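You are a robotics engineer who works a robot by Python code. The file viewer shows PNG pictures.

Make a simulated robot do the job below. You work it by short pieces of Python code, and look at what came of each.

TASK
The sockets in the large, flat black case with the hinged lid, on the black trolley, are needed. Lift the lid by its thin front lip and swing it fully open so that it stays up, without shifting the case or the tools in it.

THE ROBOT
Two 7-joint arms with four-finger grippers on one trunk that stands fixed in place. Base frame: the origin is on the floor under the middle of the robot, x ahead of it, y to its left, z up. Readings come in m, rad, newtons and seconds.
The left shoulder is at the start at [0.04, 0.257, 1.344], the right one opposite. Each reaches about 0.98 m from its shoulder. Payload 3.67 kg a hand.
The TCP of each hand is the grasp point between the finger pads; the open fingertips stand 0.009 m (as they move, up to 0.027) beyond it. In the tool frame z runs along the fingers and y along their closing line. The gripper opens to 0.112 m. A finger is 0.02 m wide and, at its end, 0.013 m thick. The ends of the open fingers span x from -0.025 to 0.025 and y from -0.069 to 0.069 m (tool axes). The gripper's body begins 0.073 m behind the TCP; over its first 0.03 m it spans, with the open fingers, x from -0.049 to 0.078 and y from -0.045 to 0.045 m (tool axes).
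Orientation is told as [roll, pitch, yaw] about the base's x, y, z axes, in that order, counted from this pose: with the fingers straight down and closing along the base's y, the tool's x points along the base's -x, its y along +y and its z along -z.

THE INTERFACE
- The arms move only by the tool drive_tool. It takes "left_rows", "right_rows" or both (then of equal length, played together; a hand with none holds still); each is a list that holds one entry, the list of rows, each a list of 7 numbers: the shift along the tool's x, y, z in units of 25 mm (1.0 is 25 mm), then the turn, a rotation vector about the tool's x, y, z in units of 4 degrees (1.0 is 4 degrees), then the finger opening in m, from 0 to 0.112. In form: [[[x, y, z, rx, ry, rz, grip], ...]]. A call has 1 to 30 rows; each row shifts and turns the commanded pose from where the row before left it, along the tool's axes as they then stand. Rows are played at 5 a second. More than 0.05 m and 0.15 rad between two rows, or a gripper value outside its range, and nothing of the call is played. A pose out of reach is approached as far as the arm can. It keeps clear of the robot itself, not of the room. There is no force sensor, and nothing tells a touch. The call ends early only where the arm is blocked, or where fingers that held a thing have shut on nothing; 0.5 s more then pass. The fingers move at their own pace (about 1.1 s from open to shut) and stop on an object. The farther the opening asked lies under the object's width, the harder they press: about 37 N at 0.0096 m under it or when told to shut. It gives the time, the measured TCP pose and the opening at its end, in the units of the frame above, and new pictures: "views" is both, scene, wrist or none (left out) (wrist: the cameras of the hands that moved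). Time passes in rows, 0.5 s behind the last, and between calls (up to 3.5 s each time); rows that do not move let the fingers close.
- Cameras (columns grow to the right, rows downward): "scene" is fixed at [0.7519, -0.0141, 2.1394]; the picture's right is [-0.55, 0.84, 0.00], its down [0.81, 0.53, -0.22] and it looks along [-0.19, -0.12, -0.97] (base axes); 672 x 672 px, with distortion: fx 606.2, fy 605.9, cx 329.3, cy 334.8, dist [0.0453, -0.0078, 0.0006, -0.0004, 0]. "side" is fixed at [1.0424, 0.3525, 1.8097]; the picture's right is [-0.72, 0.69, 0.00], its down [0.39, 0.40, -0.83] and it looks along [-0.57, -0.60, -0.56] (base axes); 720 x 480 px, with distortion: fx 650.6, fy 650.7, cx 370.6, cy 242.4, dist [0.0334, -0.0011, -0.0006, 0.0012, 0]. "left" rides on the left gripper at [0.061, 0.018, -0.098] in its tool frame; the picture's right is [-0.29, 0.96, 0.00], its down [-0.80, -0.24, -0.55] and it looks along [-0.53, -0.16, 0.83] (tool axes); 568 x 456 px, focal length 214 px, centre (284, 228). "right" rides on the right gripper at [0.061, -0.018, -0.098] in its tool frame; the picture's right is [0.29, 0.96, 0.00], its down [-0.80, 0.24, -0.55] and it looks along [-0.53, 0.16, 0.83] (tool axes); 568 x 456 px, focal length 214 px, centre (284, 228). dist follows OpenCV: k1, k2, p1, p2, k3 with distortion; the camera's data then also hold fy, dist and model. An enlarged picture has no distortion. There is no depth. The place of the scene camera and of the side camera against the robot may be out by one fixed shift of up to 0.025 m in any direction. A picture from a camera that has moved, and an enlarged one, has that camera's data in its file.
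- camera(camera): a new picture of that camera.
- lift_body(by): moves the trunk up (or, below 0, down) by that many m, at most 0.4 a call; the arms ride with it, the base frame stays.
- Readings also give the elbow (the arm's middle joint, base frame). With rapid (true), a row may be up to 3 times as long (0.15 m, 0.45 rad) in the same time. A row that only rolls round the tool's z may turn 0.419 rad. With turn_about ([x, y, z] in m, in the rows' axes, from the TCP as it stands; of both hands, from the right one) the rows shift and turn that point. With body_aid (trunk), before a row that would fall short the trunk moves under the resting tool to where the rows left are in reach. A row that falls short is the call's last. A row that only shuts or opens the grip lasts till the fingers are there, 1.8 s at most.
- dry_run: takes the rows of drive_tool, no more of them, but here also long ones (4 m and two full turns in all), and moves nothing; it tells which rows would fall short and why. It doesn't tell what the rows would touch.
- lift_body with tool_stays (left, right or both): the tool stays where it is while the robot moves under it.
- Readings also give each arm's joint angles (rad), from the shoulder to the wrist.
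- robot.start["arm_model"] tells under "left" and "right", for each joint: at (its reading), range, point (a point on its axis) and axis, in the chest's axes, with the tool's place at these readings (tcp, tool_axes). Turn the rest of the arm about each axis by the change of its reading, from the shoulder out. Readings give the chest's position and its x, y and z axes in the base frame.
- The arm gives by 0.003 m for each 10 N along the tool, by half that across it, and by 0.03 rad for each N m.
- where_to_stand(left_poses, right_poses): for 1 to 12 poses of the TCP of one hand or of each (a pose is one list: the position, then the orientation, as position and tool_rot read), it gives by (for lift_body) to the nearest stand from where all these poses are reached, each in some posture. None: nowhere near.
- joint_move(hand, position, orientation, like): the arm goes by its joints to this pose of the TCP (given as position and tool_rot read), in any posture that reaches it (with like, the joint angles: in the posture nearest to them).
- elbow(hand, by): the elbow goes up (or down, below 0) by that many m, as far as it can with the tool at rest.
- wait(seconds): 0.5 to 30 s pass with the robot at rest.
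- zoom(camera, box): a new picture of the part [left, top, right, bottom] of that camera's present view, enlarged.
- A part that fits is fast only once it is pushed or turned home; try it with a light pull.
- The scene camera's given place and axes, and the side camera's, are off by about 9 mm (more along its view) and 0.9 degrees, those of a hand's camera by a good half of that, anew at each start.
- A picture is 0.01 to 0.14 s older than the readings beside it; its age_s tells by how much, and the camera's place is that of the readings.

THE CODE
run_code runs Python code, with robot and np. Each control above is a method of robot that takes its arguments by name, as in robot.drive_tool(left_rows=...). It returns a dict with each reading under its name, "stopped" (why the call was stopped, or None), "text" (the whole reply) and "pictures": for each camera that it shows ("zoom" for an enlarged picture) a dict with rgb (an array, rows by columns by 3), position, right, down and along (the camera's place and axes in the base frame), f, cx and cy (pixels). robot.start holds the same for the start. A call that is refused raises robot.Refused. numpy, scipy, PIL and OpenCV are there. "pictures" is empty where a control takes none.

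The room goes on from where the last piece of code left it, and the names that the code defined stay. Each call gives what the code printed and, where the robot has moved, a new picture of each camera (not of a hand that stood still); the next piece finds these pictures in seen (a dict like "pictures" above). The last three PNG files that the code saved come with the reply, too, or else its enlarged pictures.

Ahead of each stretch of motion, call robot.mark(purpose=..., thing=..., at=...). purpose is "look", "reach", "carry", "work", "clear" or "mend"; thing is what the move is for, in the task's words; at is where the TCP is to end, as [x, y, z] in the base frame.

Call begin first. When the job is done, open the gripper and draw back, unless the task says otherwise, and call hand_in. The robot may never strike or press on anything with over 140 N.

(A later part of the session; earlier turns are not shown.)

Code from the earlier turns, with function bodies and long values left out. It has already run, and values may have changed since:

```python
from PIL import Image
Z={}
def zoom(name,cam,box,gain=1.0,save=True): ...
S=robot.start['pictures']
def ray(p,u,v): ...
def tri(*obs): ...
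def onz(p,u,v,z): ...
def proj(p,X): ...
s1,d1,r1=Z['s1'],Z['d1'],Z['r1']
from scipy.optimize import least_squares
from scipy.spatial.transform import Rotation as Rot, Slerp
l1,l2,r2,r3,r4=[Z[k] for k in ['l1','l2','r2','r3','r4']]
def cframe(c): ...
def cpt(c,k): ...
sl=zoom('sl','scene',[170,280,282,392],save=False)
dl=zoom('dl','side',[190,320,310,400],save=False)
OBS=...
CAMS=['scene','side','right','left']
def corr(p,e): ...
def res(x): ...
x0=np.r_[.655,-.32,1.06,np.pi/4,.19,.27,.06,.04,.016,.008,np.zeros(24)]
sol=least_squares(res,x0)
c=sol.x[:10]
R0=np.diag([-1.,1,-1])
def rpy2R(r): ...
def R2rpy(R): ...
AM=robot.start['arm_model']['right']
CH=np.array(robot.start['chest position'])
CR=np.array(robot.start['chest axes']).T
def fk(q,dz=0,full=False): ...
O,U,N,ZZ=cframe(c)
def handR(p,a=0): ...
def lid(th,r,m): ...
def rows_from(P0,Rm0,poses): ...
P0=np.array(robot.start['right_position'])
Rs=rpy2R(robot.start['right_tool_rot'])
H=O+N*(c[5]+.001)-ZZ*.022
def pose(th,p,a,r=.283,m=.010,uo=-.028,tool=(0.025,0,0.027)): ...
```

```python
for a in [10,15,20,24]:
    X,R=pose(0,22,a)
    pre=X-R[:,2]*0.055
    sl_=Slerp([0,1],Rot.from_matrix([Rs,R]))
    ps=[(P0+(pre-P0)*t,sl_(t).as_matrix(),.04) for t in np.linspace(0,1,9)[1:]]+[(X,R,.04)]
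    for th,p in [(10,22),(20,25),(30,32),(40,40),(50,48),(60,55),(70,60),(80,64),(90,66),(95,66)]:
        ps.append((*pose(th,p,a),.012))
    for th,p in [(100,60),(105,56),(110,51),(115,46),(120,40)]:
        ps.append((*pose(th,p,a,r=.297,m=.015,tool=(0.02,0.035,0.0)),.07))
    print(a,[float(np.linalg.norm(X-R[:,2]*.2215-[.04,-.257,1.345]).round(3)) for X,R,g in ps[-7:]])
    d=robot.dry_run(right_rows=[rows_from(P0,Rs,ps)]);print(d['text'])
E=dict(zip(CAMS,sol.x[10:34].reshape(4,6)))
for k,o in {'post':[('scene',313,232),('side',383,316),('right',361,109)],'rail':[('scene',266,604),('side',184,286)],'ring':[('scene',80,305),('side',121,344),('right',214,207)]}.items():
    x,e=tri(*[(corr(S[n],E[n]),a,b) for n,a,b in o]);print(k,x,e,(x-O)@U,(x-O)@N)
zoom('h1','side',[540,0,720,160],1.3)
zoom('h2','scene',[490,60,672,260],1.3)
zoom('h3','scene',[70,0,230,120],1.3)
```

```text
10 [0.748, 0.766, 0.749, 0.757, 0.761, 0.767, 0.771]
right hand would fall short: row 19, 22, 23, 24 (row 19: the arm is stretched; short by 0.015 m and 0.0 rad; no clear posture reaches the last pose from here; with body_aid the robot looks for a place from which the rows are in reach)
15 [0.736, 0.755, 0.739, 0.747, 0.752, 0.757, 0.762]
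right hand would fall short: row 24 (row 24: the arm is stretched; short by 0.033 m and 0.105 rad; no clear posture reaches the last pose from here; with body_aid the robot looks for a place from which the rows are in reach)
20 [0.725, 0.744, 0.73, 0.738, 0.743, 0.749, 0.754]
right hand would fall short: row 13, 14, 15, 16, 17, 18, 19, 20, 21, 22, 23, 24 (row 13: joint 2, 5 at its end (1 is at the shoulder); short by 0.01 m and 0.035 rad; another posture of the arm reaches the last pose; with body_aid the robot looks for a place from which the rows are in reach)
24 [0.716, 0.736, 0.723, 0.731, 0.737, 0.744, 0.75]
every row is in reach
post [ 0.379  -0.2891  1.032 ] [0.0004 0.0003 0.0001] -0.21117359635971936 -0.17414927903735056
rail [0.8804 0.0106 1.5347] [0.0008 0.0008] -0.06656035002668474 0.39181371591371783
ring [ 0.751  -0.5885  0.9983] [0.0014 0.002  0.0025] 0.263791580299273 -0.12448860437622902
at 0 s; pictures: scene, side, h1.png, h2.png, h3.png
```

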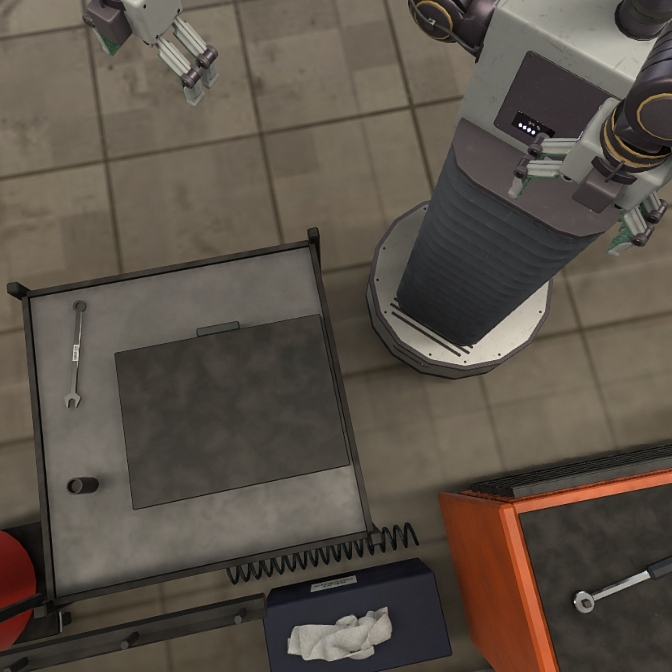

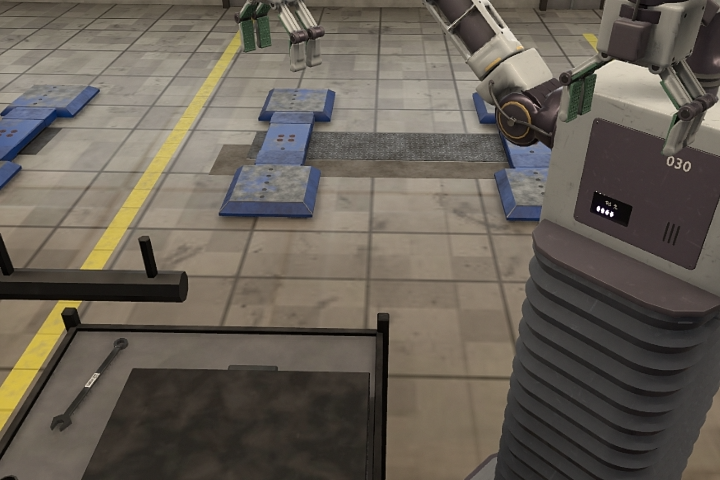

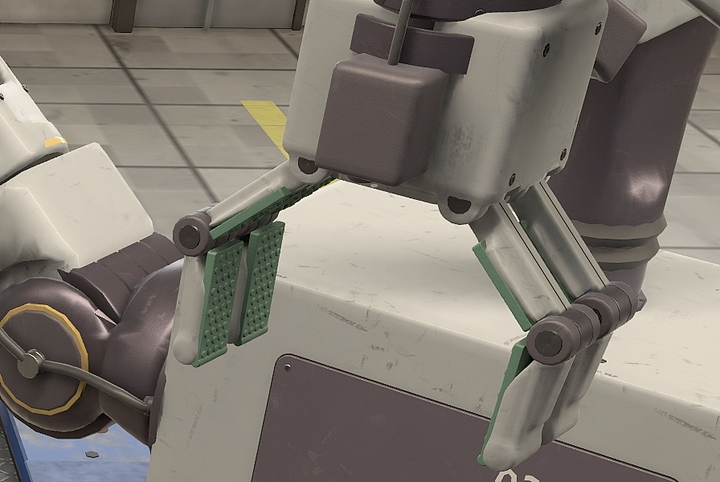

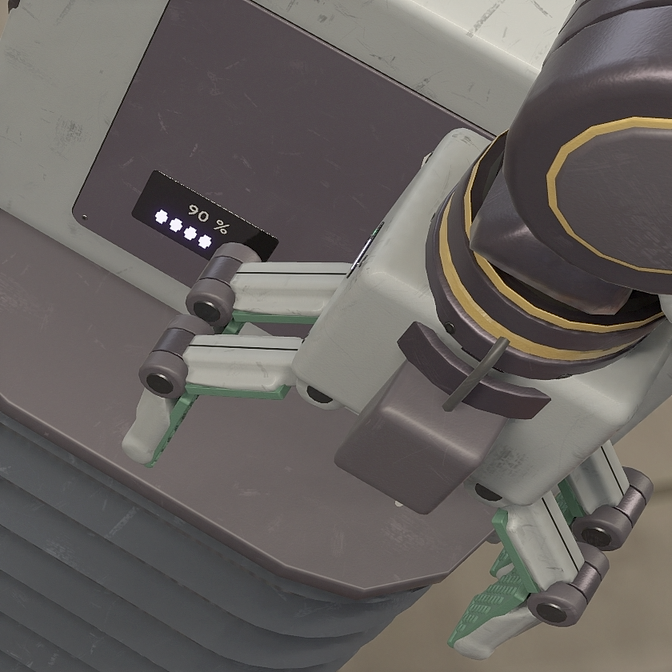

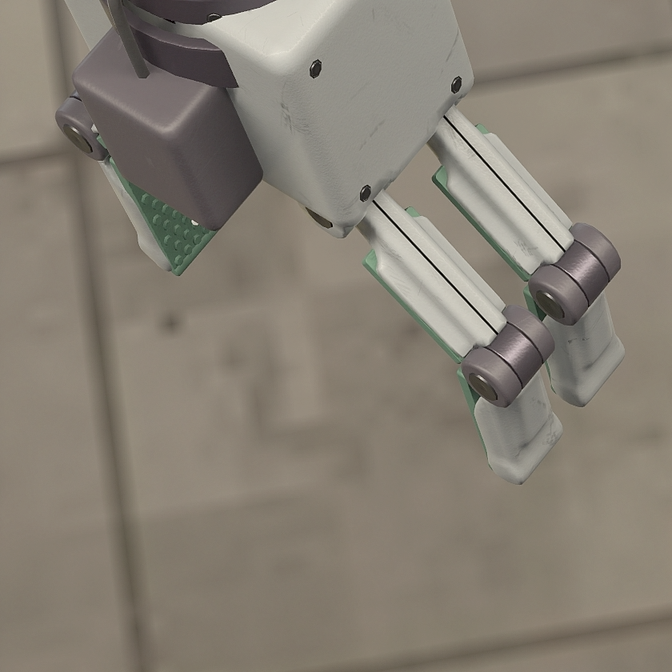

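```python
RG=np.array(AM['range']);q0=np.array(robot.start['right_joint angles'])
def swivel(P):
    s,e,w=P[1],P[3],P[5];a=(w-s)/np.linalg.norm(w-s);dn=-ZZ-(-ZZ@a)*a;dn/=np.linalg.norm(dn);out=np.cross(dn,a)
    return np.degrees(np.arctan2((e-s)@out,(e-s)@dn))
def ik(X,R,sw,qi,dz=0):
    def f(q):
        p,Rt,P=fk(q,dz,True);return np.r_[(p-X)*10,Rot.from_matrix(R.T@Rt).as_rotvec(),np.radians(swivel(P)-sw)]
    s=least_squares(f,qi);return s.x,s.cost
print(swivel(fk(q0,0,True)[2]))
a=22
path=[(pose(0,22,a)[0]-handR(22,a)[:,2]*.055,handR(22,a))]+[pose(th,p,a) for th,p in [(0,22),(20,25),(40,40),(60,55),(80,64),(95,66)]]
for sw in [40,60,80,100,120,140]:
    q=np.array([0.,1.5,0.,2.,1.5,-1.,0]);print('sw',sw)
    for X,R in path:
        q,cst=ik(X,R,sw,q);print('   ',q.round(2),round(cst,5),'margin',np.minimum(q-RG[:,0],RG[:,1]-q).min().round(2),fk(q,0,True)[2][3])
```

```text
112.2527715619718
sw 40
    [-0.29  0.57  0.25  2.14  1.01 -0.72  1.05] 0.0 margin 0.37 [-0.012  -0.4545  1.0574]
    [-0.13  0.61  0.08  2.01  0.94 -0.66  1.12] 0.0 margin 0.51 [ 0.0343 -0.4594  1.0561]
    [ 0.07  0.68  0.06  2.1   0.85 -0.9   1.34] 0.0 margin 0.42 [ 0.0898 -0.4803  1.0765]
    [ 0.6   0.69 -0.23  1.98  0.78 -1.37  1.48] 0.0 margin 0.53 [ 0.2222 -0.4754  1.1363]
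    [ 1.09  0.49 -0.51  1.62  0.71 -1.68  1.44] 0.0 margin 0.33 [ 0.3355 -0.4065  1.2234]
    [ 1.39  0.2  -0.64  1.11  0.6  -1.7   1.33] 0.0 margin 0.31 [ 0.3872 -0.3085  1.3083]
    [ 1.6  -0.04 -0.67  0.56  0.55 -1.51  1.24] 0.0 margin 0.36 [ 0.3892 -0.2215  1.3823]
sw 60
    [-0.38  0.89  0.17  2.14  0.98 -0.47  1.33] 0.0 margin 0.37 [-0.0101 -0.5332  1.1315]
    [-0.13  0.92 -0.08  2.01  0.86 -0.44  1.45] 0.0 margin 0.51 [ 0.0433 -0.5341  1.1268]
    [ 0.07  1.   -0.09  2.1   0.87 -0.68  1.61] 0.0 margin 0.42 [ 0.0862 -0.5511  1.156 ]
    [ 0.77  0.98 -0.52  1.98  0.94 -1.16  1.66] 0.0 margin 0.53 [ 0.2061 -0.5394  1.2143]
    [ 1.29  0.69 -0.85  1.62  0.97 -1.5   1.6 ] 0.0 margin 0.51 [ 0.321  -0.4624  1.2873]
    [ 1.54  0.34 -0.97  1.11  0.92 -1.58  1.46] 0.0 margin 0.43 [ 0.381  -0.3478  1.3514]
    [ 1.68  0.03 -1.    0.56  0.88 -1.45  1.31] 0.0 margin 0.43 [ 0.388  -0.2383  1.4008]
sw 80
    [-0.47  1.21  0.12  2.14  0.65 -0.26  1.89] 0.0 margin 0.37 [ 0.0139 -0.5866  1.2223]
    [ 0.01  1.22 -0.36  2.01  0.46 -0.26  2.1 ] 0.0 margin 0.51 [ 0.071  -0.5827  1.2134]
    [ 0.28  1.31 -0.43  2.1   0.77 -0.47  1.96] 0.0 margin 0.42 [ 0.0965 -0.5928  1.2534]
    [ 1.26  1.19 -1.12  1.98  1.07 -0.93  1.83] 0.0 margin 0.53 [ 0.1932 -0.5727  1.3099]
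    [ 1.62  0.82 -1.3   1.62  1.21 -1.29  1.71] 0.0 margin 0.72 [ 0.3019 -0.4925  1.3657]
    [ 1.73  0.42 -1.33  1.11  1.21 -1.43  1.54] 0.0 margin 0.58 [ 0.3689 -0.3701  1.4043]
    [ 1.77  0.07 -1.34  0.56  1.21 -1.37  1.35] 0.0 margin 0.47 [ 0.384  -0.2481  1.4236]
sw 100
    [-0.82  1.53  0.33  2.14  2.71  0.22  0.06] 0.0 margin 0.15 [ 0.0571 -0.6083  1.3191]
    [-2.06  1.72  1.56  2.01  2.7   0.25  0.11] 0.0 margin -0.9 [ 0.1142 -0.5995  1.3057]
    [-1.16  1.72  0.89  2.1   3.53  0.31 -0.55] 0.0 margin -0.67 [ 0.1196 -0.6003  1.3571]
    [-1.04  1.96  1.06  1.98  4.32  0.68 -1.15] 0.0 margin -1.45 [ 0.1851 -0.5714  1.4117]
    [-1.13  2.32  1.33  1.62  4.58  1.06 -1.37] 0.0 margin -1.72 [ 0.2806 -0.4931  1.4491]
    [-1.2   2.72  1.43  1.11  4.65  1.26 -1.56] 0.0 margin -1.79 [ 0.3527 -0.3727  1.4606]
    [-1.27  3.07  1.46  0.56  4.69  1.29 -1.77] 0.0 margin -1.82 [ 0.3776 -0.2493  1.4478]
sw 120
    [-3.66  1.29  3.03  2.14  2.2   0.41  0.79] 0.0 margin -2.51 [ 0.1143 -0.5956  1.41  ]
    [-4.13  1.22  3.5   2.01  2.28  0.43  0.77] 0.0 margin -2.98 [ 0.1675 -0.5824  1.3923]
    [-3.74  1.14  3.33  2.1   2.8   0.3   0.42] 0.0 margin -2.58 [ 0.1525 -0.5728  1.4546]
    [-3.73  0.96  3.64  1.98  4.37  0.42 -0.96] 0.0 margin -2.58 [ 0.1827 -0.5358  1.5073]
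    [-3.95  0.7   4.01  1.62  4.84  0.83 -1.37] 0.0 margin -2.79 [ 0.2596 -0.4643  1.5274]
    [-4.15  0.36  4.21  1.11  4.96  1.09 -1.58] 0.0 margin -2.99 [ 0.334  -0.3556  1.5135]
    [-4.31  0.04  4.26  0.56  5.03  1.2  -1.78] 0.0 margin -3.16 [ 0.3696 -0.2425  1.4704]
sw 140
    [-0.62  2.17 -0.16  2.14  2.13  0.65  1.11] 0.0 margin 0.37 [ 0.1785 -0.5501  1.4841]
    [-0.85  2.23  0.07  2.01  2.21  0.65  1.1 ] 0.0 margin 0.3 [ 0.2246 -0.5335  1.4629]
    [-0.54  2.32 -0.    2.1   2.39  0.46  1.08] 0.0 margin 0.24 [ 0.1914 -0.5135  1.534 ]
    [-0.43  2.47  0.21  1.98  4.23  0.17 -0.59] 0.0 margin -1.37 [ 0.1863 -0.47    1.5852]
    [-0.6   2.65  0.53  1.62  5.17  0.6  -1.47] 0.0 margin -2.31 [ 0.2414 -0.4095  1.5913]
    [-0.85  2.9   0.73  1.11  5.31  0.94 -1.66] 0.0 margin -2.45 [ 0.3153 -0.3205  1.5565]
    [-1.08  3.16  0.79  0.56  5.38  1.12 -1.83] 0.0 margin -2.52 [ 0.361  -0.228   1.4889]
at 0 s; pictures: none, as the robot has not moved
```

```python
A=22
Xg,Rg=pose(0,22,A)
Xa=Xg-Rg[:,2]*0.07+ZZ*0.045;Ra=handR(27,A)
qa,cst=ik(Xa,Ra,55,np.array([-0.35,0.8,0.2,2.14,1.0,-0.55,1.25]));print(Xa,qa,cst)
for t in np.linspace(0,1,11):
    p,R,P=fk(q0+(qa-q0)*t,0,True);print(p,R[:,2],P[5],P[3])
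```

```text
[ 0.5548 -0.3532  1.1312] [-0.3472  0.8544  0.302   2.2428  0.9864 -0.7346  1.346 ] 9.342767275634289e-28
[ 0.4476 -0.4551  1.4983] [ 0.0038  0.0014 -1.    ] [ 0.4467 -0.4554  1.7198] [ 0.0755 -0.5163  1.5815]
[ 0.4738 -0.4804  1.4359] [ 0.0639  0.0214 -0.9978] [ 0.4596 -0.4851  1.6569] [ 0.0811 -0.5475  1.5408]
[ 0.496  -0.4956  1.3733] [ 0.1318  0.0451 -0.9903] [ 0.4668 -0.5056  1.5927] [ 0.0836 -0.5727  1.4961]
[ 0.5146 -0.5005  1.3131] [ 0.208   0.0746 -0.9753] [ 0.4685 -0.5171  1.5291] [ 0.083  -0.5914  1.4484]
[ 0.5296 -0.4956  1.2577] [ 0.2923  0.111  -0.9499] [ 0.4648 -0.5202  1.4681] [ 0.0789 -0.6034  1.3987]
[ 0.5414 -0.4819  1.2096] [ 0.3836  0.1536 -0.9107] [ 0.4564 -0.5159  1.4113] [ 0.0715 -0.6082  1.3483]
[ 0.5502 -0.4609  1.1707] [ 0.4798  0.2001 -0.8543] [ 0.4439 -0.5052  1.3599] [ 0.0609 -0.6059  1.2983]
[ 0.556  -0.4349  1.1428] [ 0.5783  0.2462 -0.7778] [ 0.4279 -0.4895  1.3151] [ 0.0472 -0.5965  1.2498]
[ 0.5589 -0.4065  1.1269] [ 0.6753  0.2863 -0.6797] [ 0.4093 -0.4699  1.2774] [ 0.031  -0.5801  1.204 ]
[ 0.5586 -0.3783  1.1232] [ 0.7668  0.3137 -0.56  ] [ 0.3887 -0.4478  1.2472] [ 0.0127 -0.5572  1.1619]
[ 0.5548 -0.3532  1.1312] [ 0.8479  0.3222 -0.4209] [ 0.367  -0.4246  1.2244] [-0.0071 -0.5281  1.1243]
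at 0 s; pictures: none, as the robot has not moved
```

```python
robot.mark(purpose='reach',thing="the lid's thin front lip",at=[float(v) for v in Xg])
st=robot.joint_move(hand='right',position=[float(v) for v in Xa],orientation=[float(v) for v in R2rpy(Ra)],like=[float(v) for v in qa])
print(st['text'])
```

```text
time_s: 5.8
left_position: [0.3485, 0.0477, 1.5061]
left_tool_rot: [0.001, 0.002, 0.002]
left_finger_gap: 0.1121
left_joint angles: [2.196, 0.506, -1.251, 1.749, -0.853, 2.009, -1.639]
left_elbow: [0.2928, 0.4, 1.5423]
right_position: [0.5553, -0.3535, 1.1318]
right_tool_rot: [1.125, -0.175, -1.126]
right_finger_gap: 0.112
right_joint angles: [-0.447, 1.016, 0.33, 2.257, 0.972, -0.618, 1.485]
right_elbow: [-0.0065, -0.5621, 1.1724]
trunk travel left (down, up): [-0.464, 0.05]
chest position: [0.0043, -0.0021, 1.3445]
chest axes: [[1.0, 0.0, -0.0032], [0.0, 1.0, 0.0014], [0.0032, -0.0014, 1.0]]
at 6 s; pictures: scene, right, side
```

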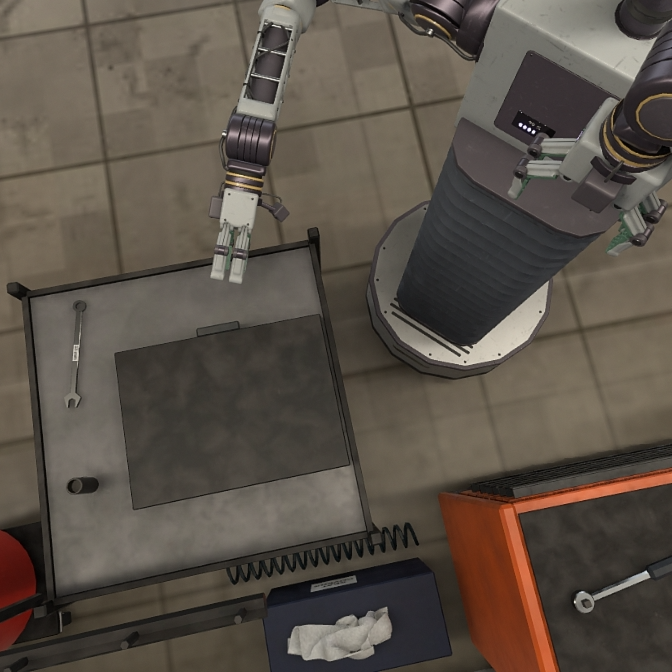

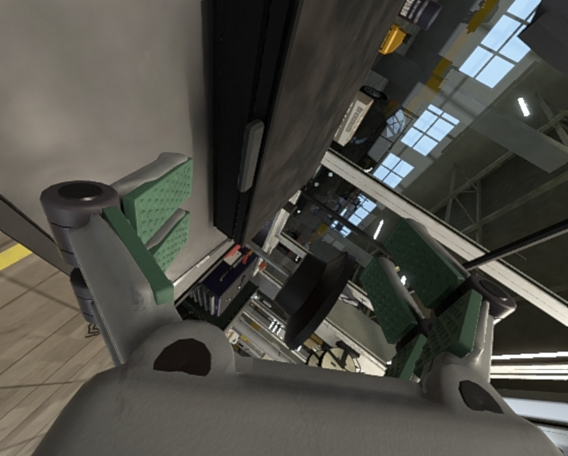

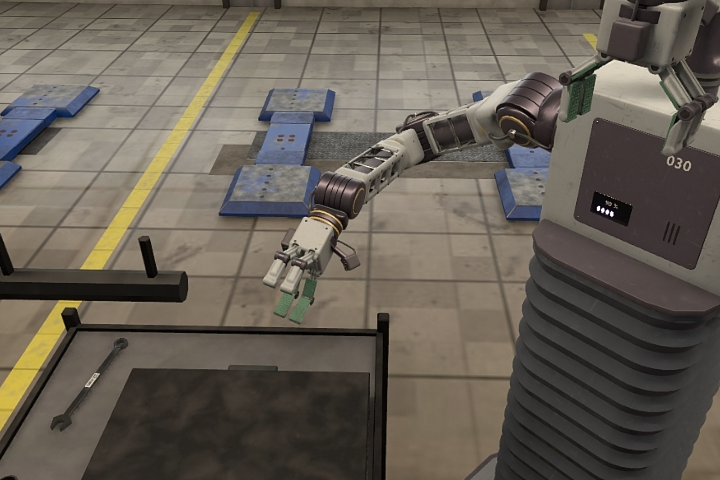

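```python
st1=st
def zoom2(name,cam,box,gain=2.0):
    p=zoom(name,cam,box,gain);im=Image.open(name+'.png');im.resize((im.width*2,im.height*2),Image.LANCZOS).save(name+'.png');return p
a1=zoom2('a1','right',[195,110,307,200],2.2)
a2=zoom2('a2','right',[180,190,275,266],2.2)
a3=zoom('a3','side',[230,250,350,330],1.3)
```

```text
at 6 s; pictures: a1.png, a2.png, a3.png
```

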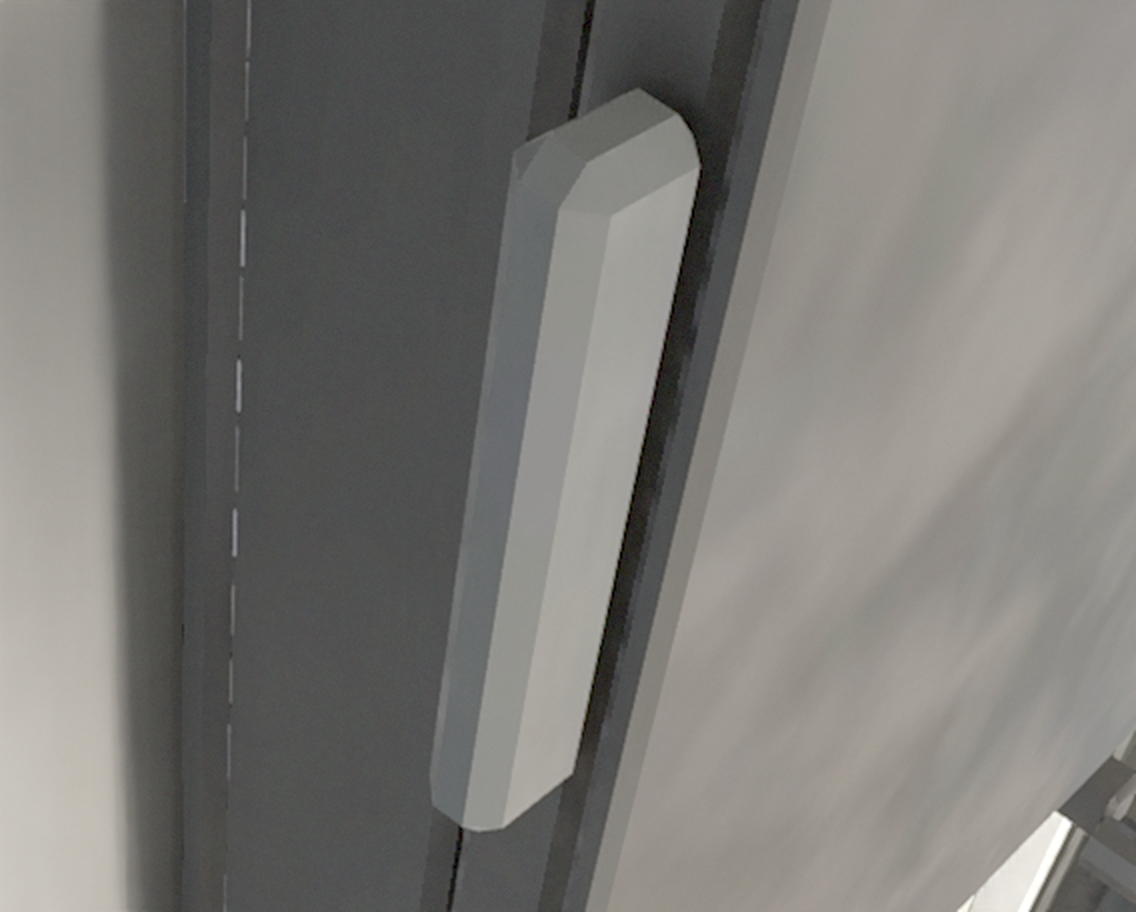

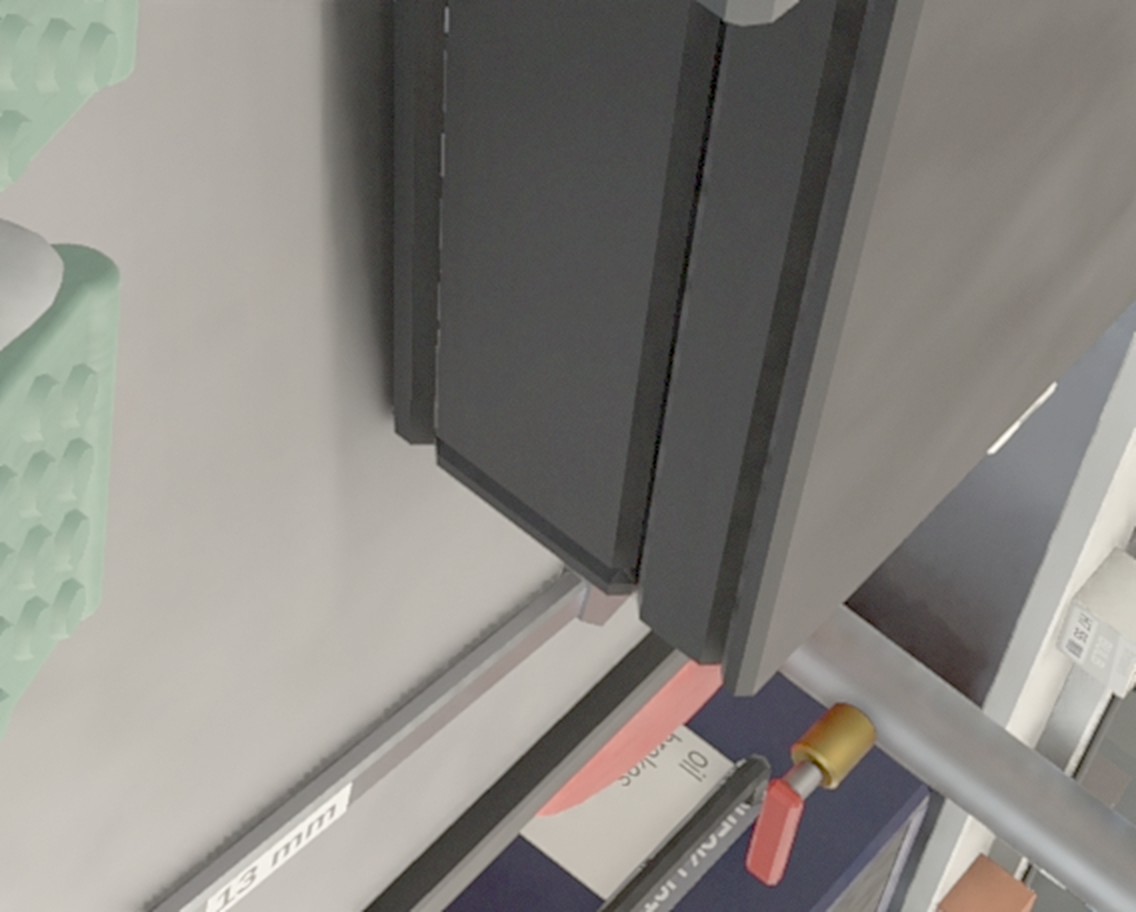

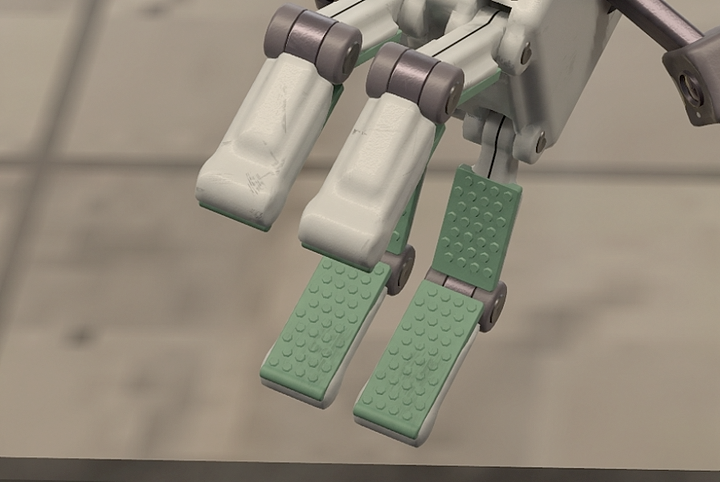

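```python
def tp(st): return np.array(st['right_position']),rpy2R(st['right_tool_rot'])
def cpt(c,k):
    o,u,n,z=cframe(c);w,d,h,lw,ld,lz,lt,ch,sp,lb=c[4:14]
    t={'FL':(w,0,0),'FR':(-w,0,0),'BL':(w,d,0),'BR':(-w,d,0),'FLb':(w+.001,-.001,-h),'FRb':(-w-.001,-.001,-h),'BRb':(-w-.001,d+.001,-h),
       'lipL':(lw,-ld,-lz),'lipR':(-lw,-ld,-lz),'lipLk':(lw,-lb,-lz),'lipRk':(-lw,-lb,-lz),
       'lipLf':(lw,-ld-ch,-lz-ch),'lipRf':(-lw,-ld-ch,-lz-ch),'lipLg':(lw,-ld-ch,-lz-lt+ch),'lipRg':(-lw,-ld-ch,-lz-lt+ch),
       'FLs':(w,0,-sp),'BRs':(-w,d,-sp)}[k]
    return o+t[0]*u+t[1]*n+t[2]*z
OBS2=OBS+[('right',a1,k,x/2,y/2) for k,x,y in [('lipR',610,215),('lipL',503,824),('lipRk',700,168),('lipLk',573,773),('lipRf',560,208),('lipRg',518,183),('lipLf',464,822),('lipLg',432,803)]]
OBS2+=[('right',a2,'FL',377.5,346),('right',a2,'FLs',319,296),('right',a2,'FLb',197,215),('left',l2,'BRs',533,346)]
f1,f2=Z['f1'],Z['f2']
FOBS=[('side',a3,st1,sx,sy,x,y) for sx,sy,x,y in [(-2,-1,260,372),(-1,-1,321,399),(1,-1,354,410),(2,-1,417,437),(-2,1,198,205),(-1,1,267,231),(1,1,301,247),(2,1,371,272)]]
FOBS+=[('right',f1,robot.start,sx,-1,x,y) for sx,x,y in [(2,390,92),(1,386,214),(-1,381,267),(-2,376,360)]]
FOBS+=[('right',f2,robot.start,sx,1,x,y) for sx,x,y in [(2,230,53),(1,171,138),(-1,144,172),(-2,100,238)]]
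def res2(x):
    c=x[:14];E=dict(zip(CAMS,x[14:38].reshape(4,6)));xo,xi,yg,zt=x[38:42];r=[]
    for cam,p,k,a,b in OBS2: r+=list((proj(corr(p,E[cam]),cpt(c,k))-[a,b])/p['f']/(0.001 if cam in('scene','side') else .002))
    for cam,p,s,sx,sy,a,b in FOBS:
        P,R=tp(s);X=P+R@[np.sign(sx)*(xo if abs(sx)==2 else xi),sy*yg,zt]
        r+=list((proj(corr(p,E[cam]),X)-[a,b])/p['f']/(0.0012 if cam=='side' else .006))
    for cam in CAMS:
        s=(0.012,0.010) if cam in('scene','side') else (0.003,0.006)
        r+=list(E[cam][:3]/s[0])+list(E[cam][3:]/s[1])
    r+=[(xo-.0235)/.001,(yg-.056)/.001,(zt-.008)/.001]
    return np.array(r)
sol2=least_squares(res2,np.r_[c[:10],.012,.003,.022,.004,sol.x[10:34],.0235,.006,.056,.008]);c=sol2.x[:14]
print(c,np.degrees(c[3]),sol2.cost);print(sol2.x[14:38].reshape(4,6),sol2.x[38:]);print(np.sqrt(np.diag(np.linalg.inv(sol2.jac.T@sol2.jac)))[:14]);print(sol2.fun.round(1))
for p,s in [(f1,robot.start),(a1,st1)]:
    P,R=tp(s);print(R.T@(p['position']-P),R.T@p['along'],R.T@p['right'])
```

```text
[ 0.6511 -0.3231  1.0589  0.7864  0.1886  0.2782  0.0666  0.0371  0.0171
  0.0061  0.0104  0.0031  0.0223  0.0051] 45.057442106065054 19.29997896115336
[[ 0.0011 -0.0022 -0.0076  0.0014  0.0002 -0.0086]
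 [ 0.0065 -0.0044  0.0062  0.0015 -0.0009 -0.0067]
 [-0.0031 -0.0048 -0.0003 -0.0006 -0.0019  0.0011]
 [-0.0033  0.0031  0.0055 -0.0063 -0.0094  0.0011]] [0.0252 0.0051 0.057  0.0076]
[0.0009 0.0005 0.0008 0.0027 0.0007 0.0012 0.0009 0.0003 0.0006 0.0007
 0.0005 0.0003 0.0009 0.0007]
[ 0.3 -0.2 -0.5 -0.3 -0.   0.6 -0.1  0.1  0.3  0.1 -0.  -0.3  0.   0.4
  0.   0.6  0.6  0.1  0.   0.  -0.2 -0.1 -0.9  0.1  0.5 -0.1  0.8 -0.8
  0.6  1.6 -0.4  0.1 -0.4 -0.6  0.9  0.7 -1.2 -0.5  0.5  0.2  0.1  0.3
 -0.1 -0.3  0.6  0.3  0.   0.3 -0.2 -0.2 -0.3 -0.5 -0.1  0.3  0.2 -0.3
 -0.3  0.4  0.1 -0.2 -0.  -0.5 -0.7  1.   0.4 -0.8 -0.9 -0.1 -0.4  0.
 -0.2 -0.3 -0.5  0.1 -0.5 -0.1  0.3 -0.4  0.1 -0.1  0.2 -0.6  0.   0.
  0.5  0.3 -0.3 -0.   0.1 -0.2 -0.1 -0.6 -0.5  0.1 -0.2 -0.5  0.2  0.2
 -0.2 -0.1  0.1 -0.2 -0.6  0.1  0.  -0.9  0.5 -0.4  0.5  0.2 -0.1 -0.7
 -1.  -1.6 -0.1 -0.1 -0.3  0.2 -1.1  1.   1.8 -1.1 -1.6  0.2  1.7  1.
 -0.4]
[ 0.0622 -0.0193 -0.0983] [-0.5286  0.1571  0.8342] [0.2873 0.9578 0.0017]
[ 0.0629 -0.0193 -0.0975] [-0.5302  0.1593  0.8328] [ 0.2877  0.9577 -0.    ]
at 6 s; pictures: none, as the robot has not moved
```

```python
E=dict(zip(CAMS,sol2.x[14:38].reshape(4,6)))
O,U,N,ZZ=cframe(c);H=O+N*(c[5]+.002)-ZZ*c[12]
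A=22
Xg,Rg=pose(0,15,A,r=.2862,m=.011,uo=-.026)
Xp=Xg-Rg[:,2]*0.028
cmd=[Xa,Ra]
def ease(n): 
    t=np.arange(1,n+1)/n;return t*t*(3-2*t)
def go(poses,views='none',**k):
    global st,cmd
    rows=rows_from(cmd[0],cmd[1],poses)
    st=robot.drive_tool(right_rows=[rows],**k);cmd=[poses[-1][0],poses[-1][1]]
    P,R=tp(st)
    print('t',st['time_s'],'stopped',st['stopped'],'gap',st['right_finger_gap'],'pos',P,'err',(P-cmd[0]),'roterr',Rot.from_matrix(cmd[1].T@R).as_rotvec(),'q',st['right_joint angles'],'elbow',st['right_elbow'],'chest',st['chest position'])
    return st
sl_=Slerp([0,1],Rot.from_matrix([Ra,Rg]));Cc=Xp-Rg[:,2]*.025
ps=[((1-t)**2*Xa+2*t*(1-t)*Cc+t*t*Xp,sl_(t).as_matrix(),max(.032,.112-.02*(i+1))) for i,t in enumerate(ease(7))]
robot.mark(purpose='reach',thing="the lid's thin front lip",at=[float(v) for v in Xg])
st2=go(ps)
b1=zoom2('b1','right',[215,130,365,250],2.0)
b2=zoom('b2','side',[200,320,320,400],1.5)
b3=zoom('b3','scene',[170,260,282,372],1.5)
```

```text
t 7.4 stopped None gap 0.0321 pos [ 0.5893 -0.3513  1.0644] err [0.0003 0.0008 0.0012] roterr [ 0.0022  0.0002 -0.001 ] q [-0.344, 0.96, 0.056, 2.042, 1.068, -0.227, 1.304] elbow [0.0014, -0.5455, 1.1449] chest [0.0046, -0.002, 1.3445]
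at 7 s; pictures: scene, right, side, b1.png, b2.png, b3.png
```

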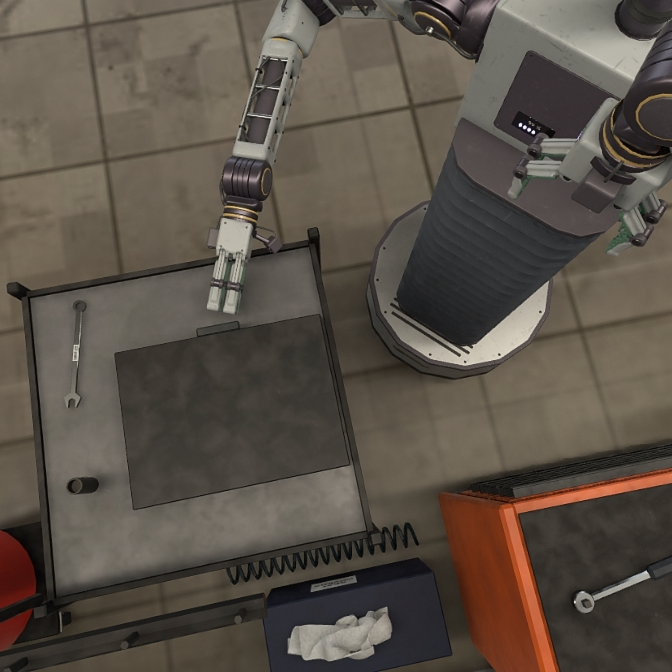

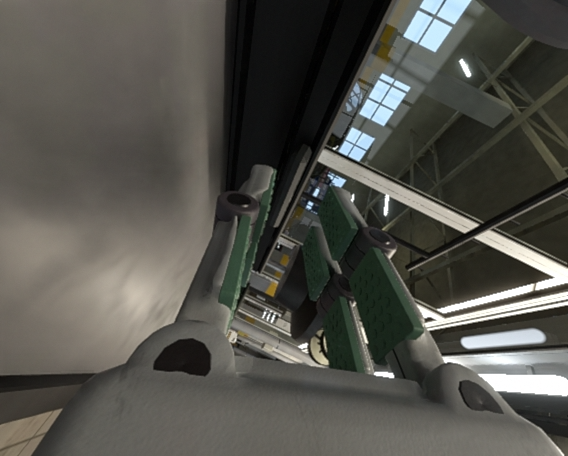

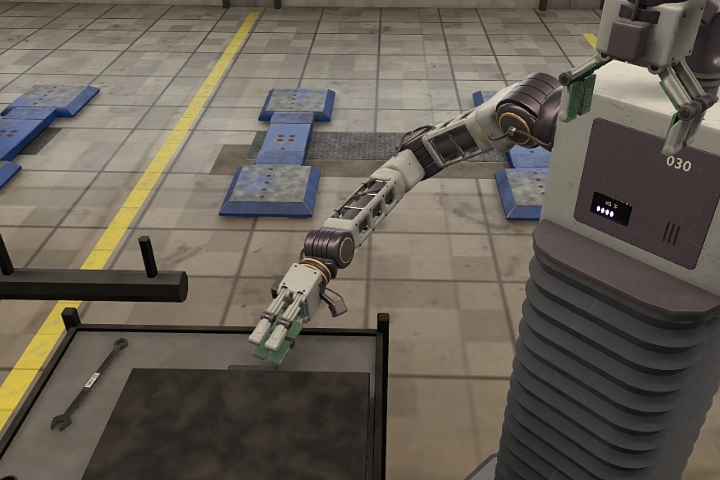

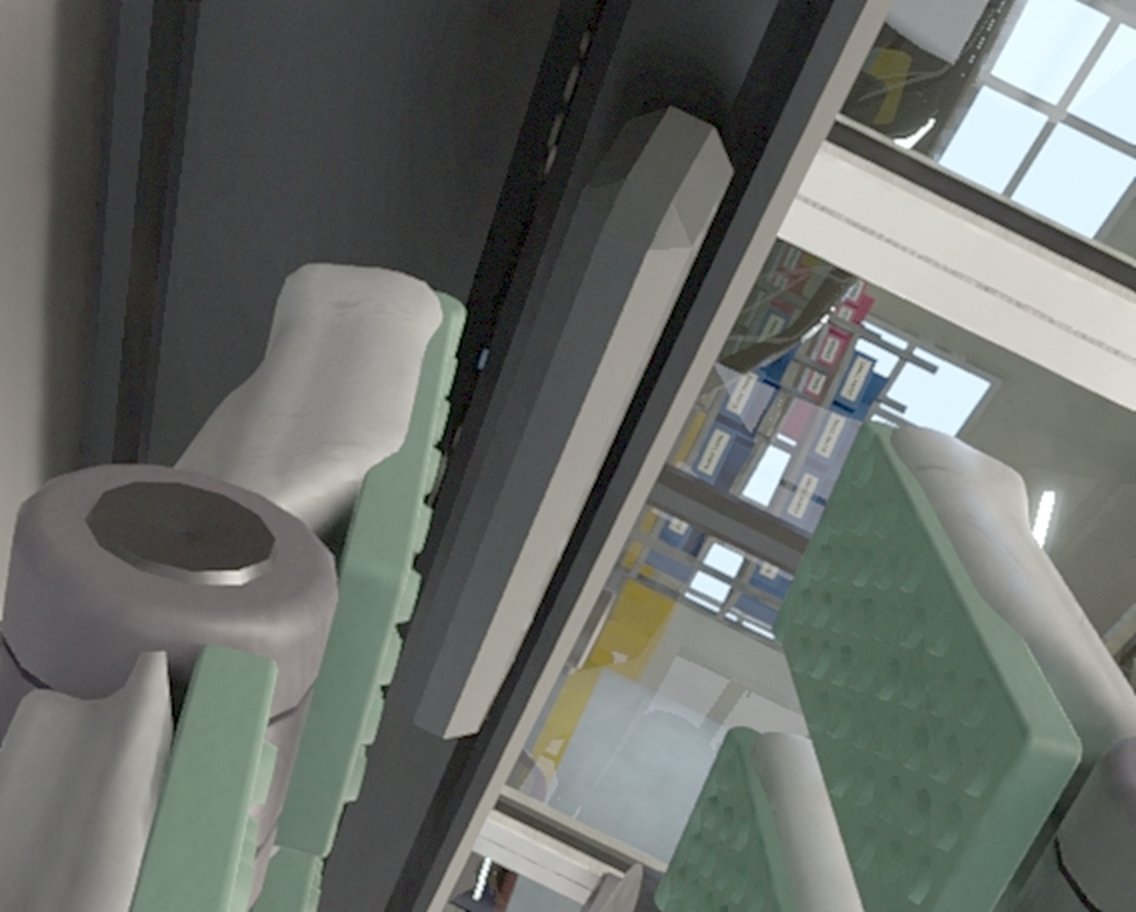

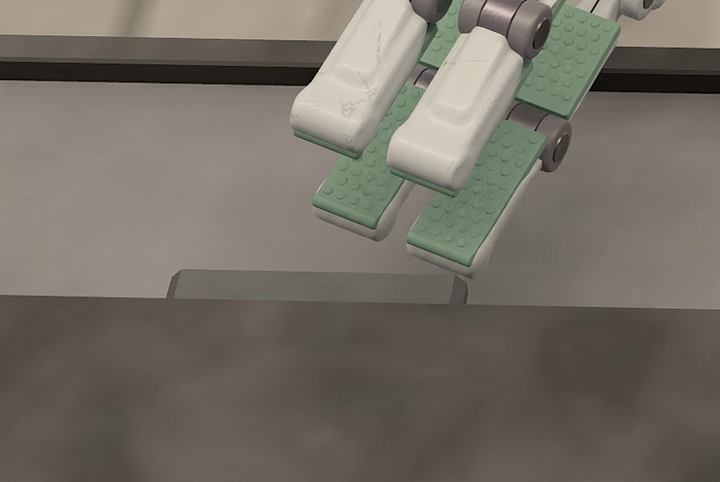

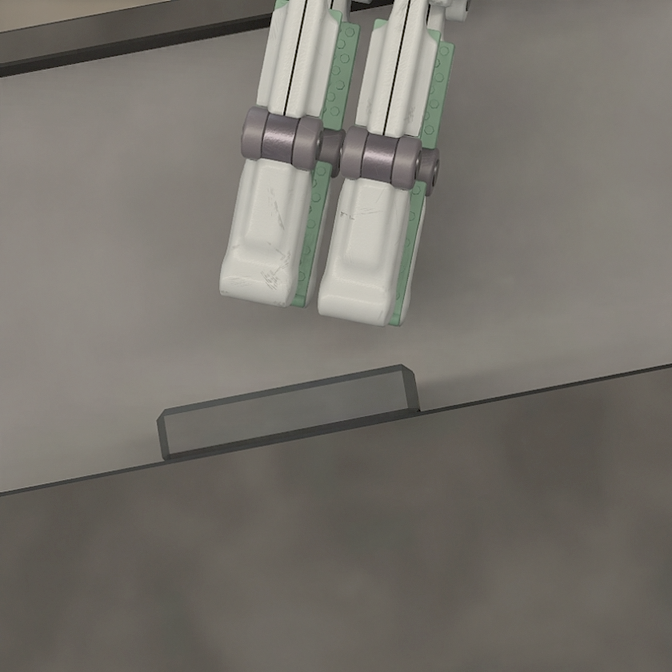

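```python
OBS2+=[('right',b1,k,x/2,y/2) for k,x,y in [('lipR',690,247),('lipL',476,733),('lipRk',733,175),('lipRf',648,249),('lipRg',604,228),('lipLf',443,738),('lipLg',415,721)]]
FO2=[('right',b1,st2,sx,sy,x/2,y/2) for sx,sy,x,y in [(2,-1,462,303),(2,1,868,420),(1,1,775,630),(-1,1,730,730),(-2,1,656,898)]]
FO2+=[('side',b2,st2,sx,sy,x,y) for sx,sy,x,y in [(-2,-1,313,203),(-1,-1,376,228),(1,-1,406,239),(2,-1,470,265),(-2,1,294,135),(-1,1,358,159),(1,1,391,172),(2,1,456,197)]]
FO2+=[('scene',b3,st2,2,-1,400,325),('scene',b3,st2,-1,-1,304,307)]
def res3(x):
    r=list(res2(x[:42]));E=dict(zip(CAMS,x[14:38].reshape(4,6)));xo,xi=x[38:40];yg,zt=x[42:44]
    for cam,p,s,sx,sy,a,b in FO2:
        P,R=tp(s);X=P+R@[np.sign(sx)*(xo if abs(sx)==2 else xi),sy*yg,zt]
        r+=list((proj(corr(p,E[cam]),X)-[a,b])/p['f']/(0.001 if cam!='right' else .005))
    return np.array(r)
sol3=least_squares(res3,np.r_[sol2.x,.017,.025]);c=sol3.x[:14]
print(c,np.degrees(c[3]),sol3.cost);print(sol3.x[14:38].reshape(4,6),sol3.x[38:]);print(np.sqrt(np.diag(np.linalg.inv(sol3.jac.T@sol3.jac)))[:14]);print(sol3.fun.round(1))
E=dict(zip(CAMS,sol3.x[14:38].reshape(4,6)))
O,U,N,ZZ=cframe(c);H=O+N*(c[5]+.002)-ZZ*c[12]
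P,R=tp(st2);print(R.T@(b1['position']-P))
for k in ['lipRf','lipRg','lipLf','lipLg']: print(k,R.T@(cpt(c,k)-P))
Xg,Rg=pose(0,15,A,r=.2862,m=.011,uo=-.026);print(Xg,R.T@(Xg-P))
ps=[(Xg,Rg,.032)]+[(*pose(th,p,A,r=.2862,m=.011,uo=-.026),.009) for th,p in [(5,15),(10,16),(15,18),(20,21),(25,25),(30,30),(35,35),(40,40),(50,50),(60,58),(70,64),(80,67),(90,67),(95,66)]]
for th,p in [(100,60),(105,56),(110,51),(115,46),(120,38)]:
    ps.append((*pose(th,p,A,r=.3,m=.016,tool=(0.02,0.035,0.0)),.07))
print(robot.dry_run(right_rows=[rows_from(*cmd,ps)])['text'])
```

```text
[ 0.6501 -0.3235  1.0596  0.7907  0.1875  0.2769  0.066   0.0369  0.0172
  0.0063  0.0099  0.003   0.022   0.0053] 45.30346235618613 44.09628296581643
[[ 0.0001 -0.0019 -0.003   0.0036  0.0005 -0.0124]
 [ 0.0072 -0.0012  0.0161  0.0038 -0.0032 -0.0082]
 [-0.003  -0.0059  0.0016 -0.0022 -0.0014 -0.0054]
 [-0.0045  0.0033  0.0065 -0.0051 -0.0106 -0.0022]] [0.0249 0.0051 0.0565 0.0084 0.0166 0.0247]
[0.0007 0.0004 0.0007 0.0024 0.0005 0.0011 0.0009 0.0002 0.0005 0.0006
 0.0003 0.0002 0.0009 0.0006]
[ 0.4 -0.1 -0.7 -0.2  0.1  0.8 -0.2  0.1  0.3  0.1 -0.1 -0.3  0.   0.
  0.2  0.2 -0.  -0.1  0.7 -0.6  0.  -0.7 -0.6 -0.3  0.9  0.2  1.5 -0.5
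  0.6  1.2 -0.2 -0.4 -0.2 -0.8  0.8  0.7 -1.4 -0.6  0.5  0.4  0.1  0.4
  0.4 -0.5 -0.   1.3 -0.8  1.4 -0.5  0.7 -1.   0.5 -0.5  1.4  0.2  0.9
 -0.9  1.5 -0.2  1.  -0.3 -0.4 -0.7  1.   0.5 -1.1 -1.1 -0.1  1.2 -0.4
 -0.7 -2.3  0.6 -1.4  0.7  0.   0.6 -0.4 -0.4 -1.7 -1.1 -1.2 -0.4  0.5
 -0.3  0.2 -0.5  0.7 -0.6  0.5  0.2 -0.  -0.1  0.3  0.1 -0.1 -0.2  0.4
  0.7  0.7 -0.3  0.1 -0.   0.1 -0.3 -0.5 -0.5  1.4 -0.2  0.6 -0.   1.3
 -0.4  0.8  0.  -0.2 -0.3  0.4  0.1 -1.2  0.6 -0.1  1.3  0.4 -0.3 -0.8
 -1.  -2.   0.5 -0.4 -0.2 -0.9 -1.5  1.1  2.2 -0.9 -1.8 -0.4  1.4  0.5
  0.4  0.2 -1.1  0.6 -0.4  0.3 -0.2  0.5 -0.8  0.3 -0.8 -0.2 -0.7 -0.3
 -0.8  0.2 -0.4 -0.  -0.6  0.3  0.   0.3  0.3  0.2  0.3  0.1  0.4 -0.1
 -0.1  0.3 -0.4]
[ 0.0614 -0.0196 -0.0992]
lipRf [ 0.0291 -0.0025  0.0362]
lipRg [ 0.0295 -0.0064  0.0372]
lipLf [-0.0392 -0.0025  0.0641]
lipLg [-0.0388 -0.0063  0.0651]
[ 0.6124 -0.3433  1.0575] [-0.0012 -0.001   0.0253]
every row is in reach
at 7 s; pictures: scene, side
```

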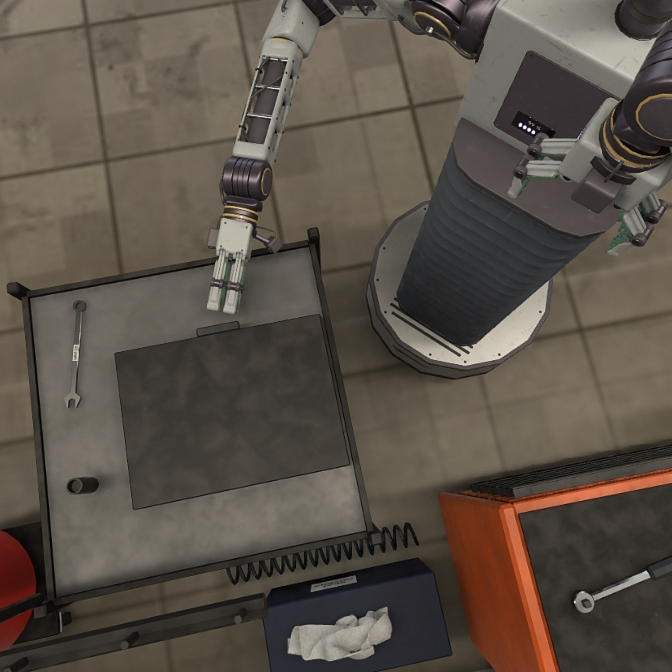

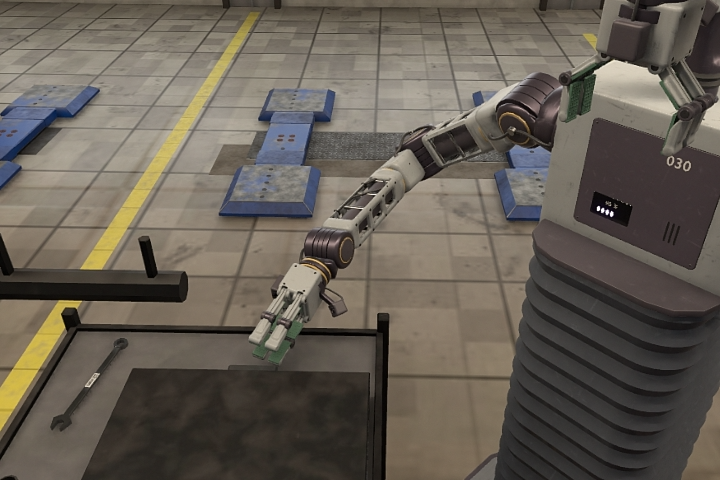

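```python
X0,Rg=cmd
Xg=X0+Rg@np.array([-.001,-.0012,.026])
ps=[(X0+(Xg-X0)*t,Rg,g) for t,g in zip([.3,.7,.93,1],[.032,.028,.024,.020])]+[(Xg,Rg,.008)]
robot.mark(purpose='reach',thing="the lid's thin front lip",at=[float(v) for v in Xg])
st3=go(ps)
c1=zoom2('c1','right',[225,120,375,240],2.0)
c2=zoom('c2','side',[200,320,320,400],1.5)
c3=zoom('c3','scene',[90,290,370,530],1.6)
```

```text
t 8.9 stopped None gap 0.0118 pos [ 0.6121 -0.3445  1.0545] err [-0.0005 -0.0008 -0.0014] roterr [0.0003 0.0019 0.0099] q [-0.223, 0.925, -0.037, 1.983, 1.052, -0.251, 1.299] elbow [0.0258, -0.5335, 1.1321] chest [0.0049, -0.0025, 1.3445]
at 9 s; pictures: scene, right, side, c1.png, c2.png, c3.png
```

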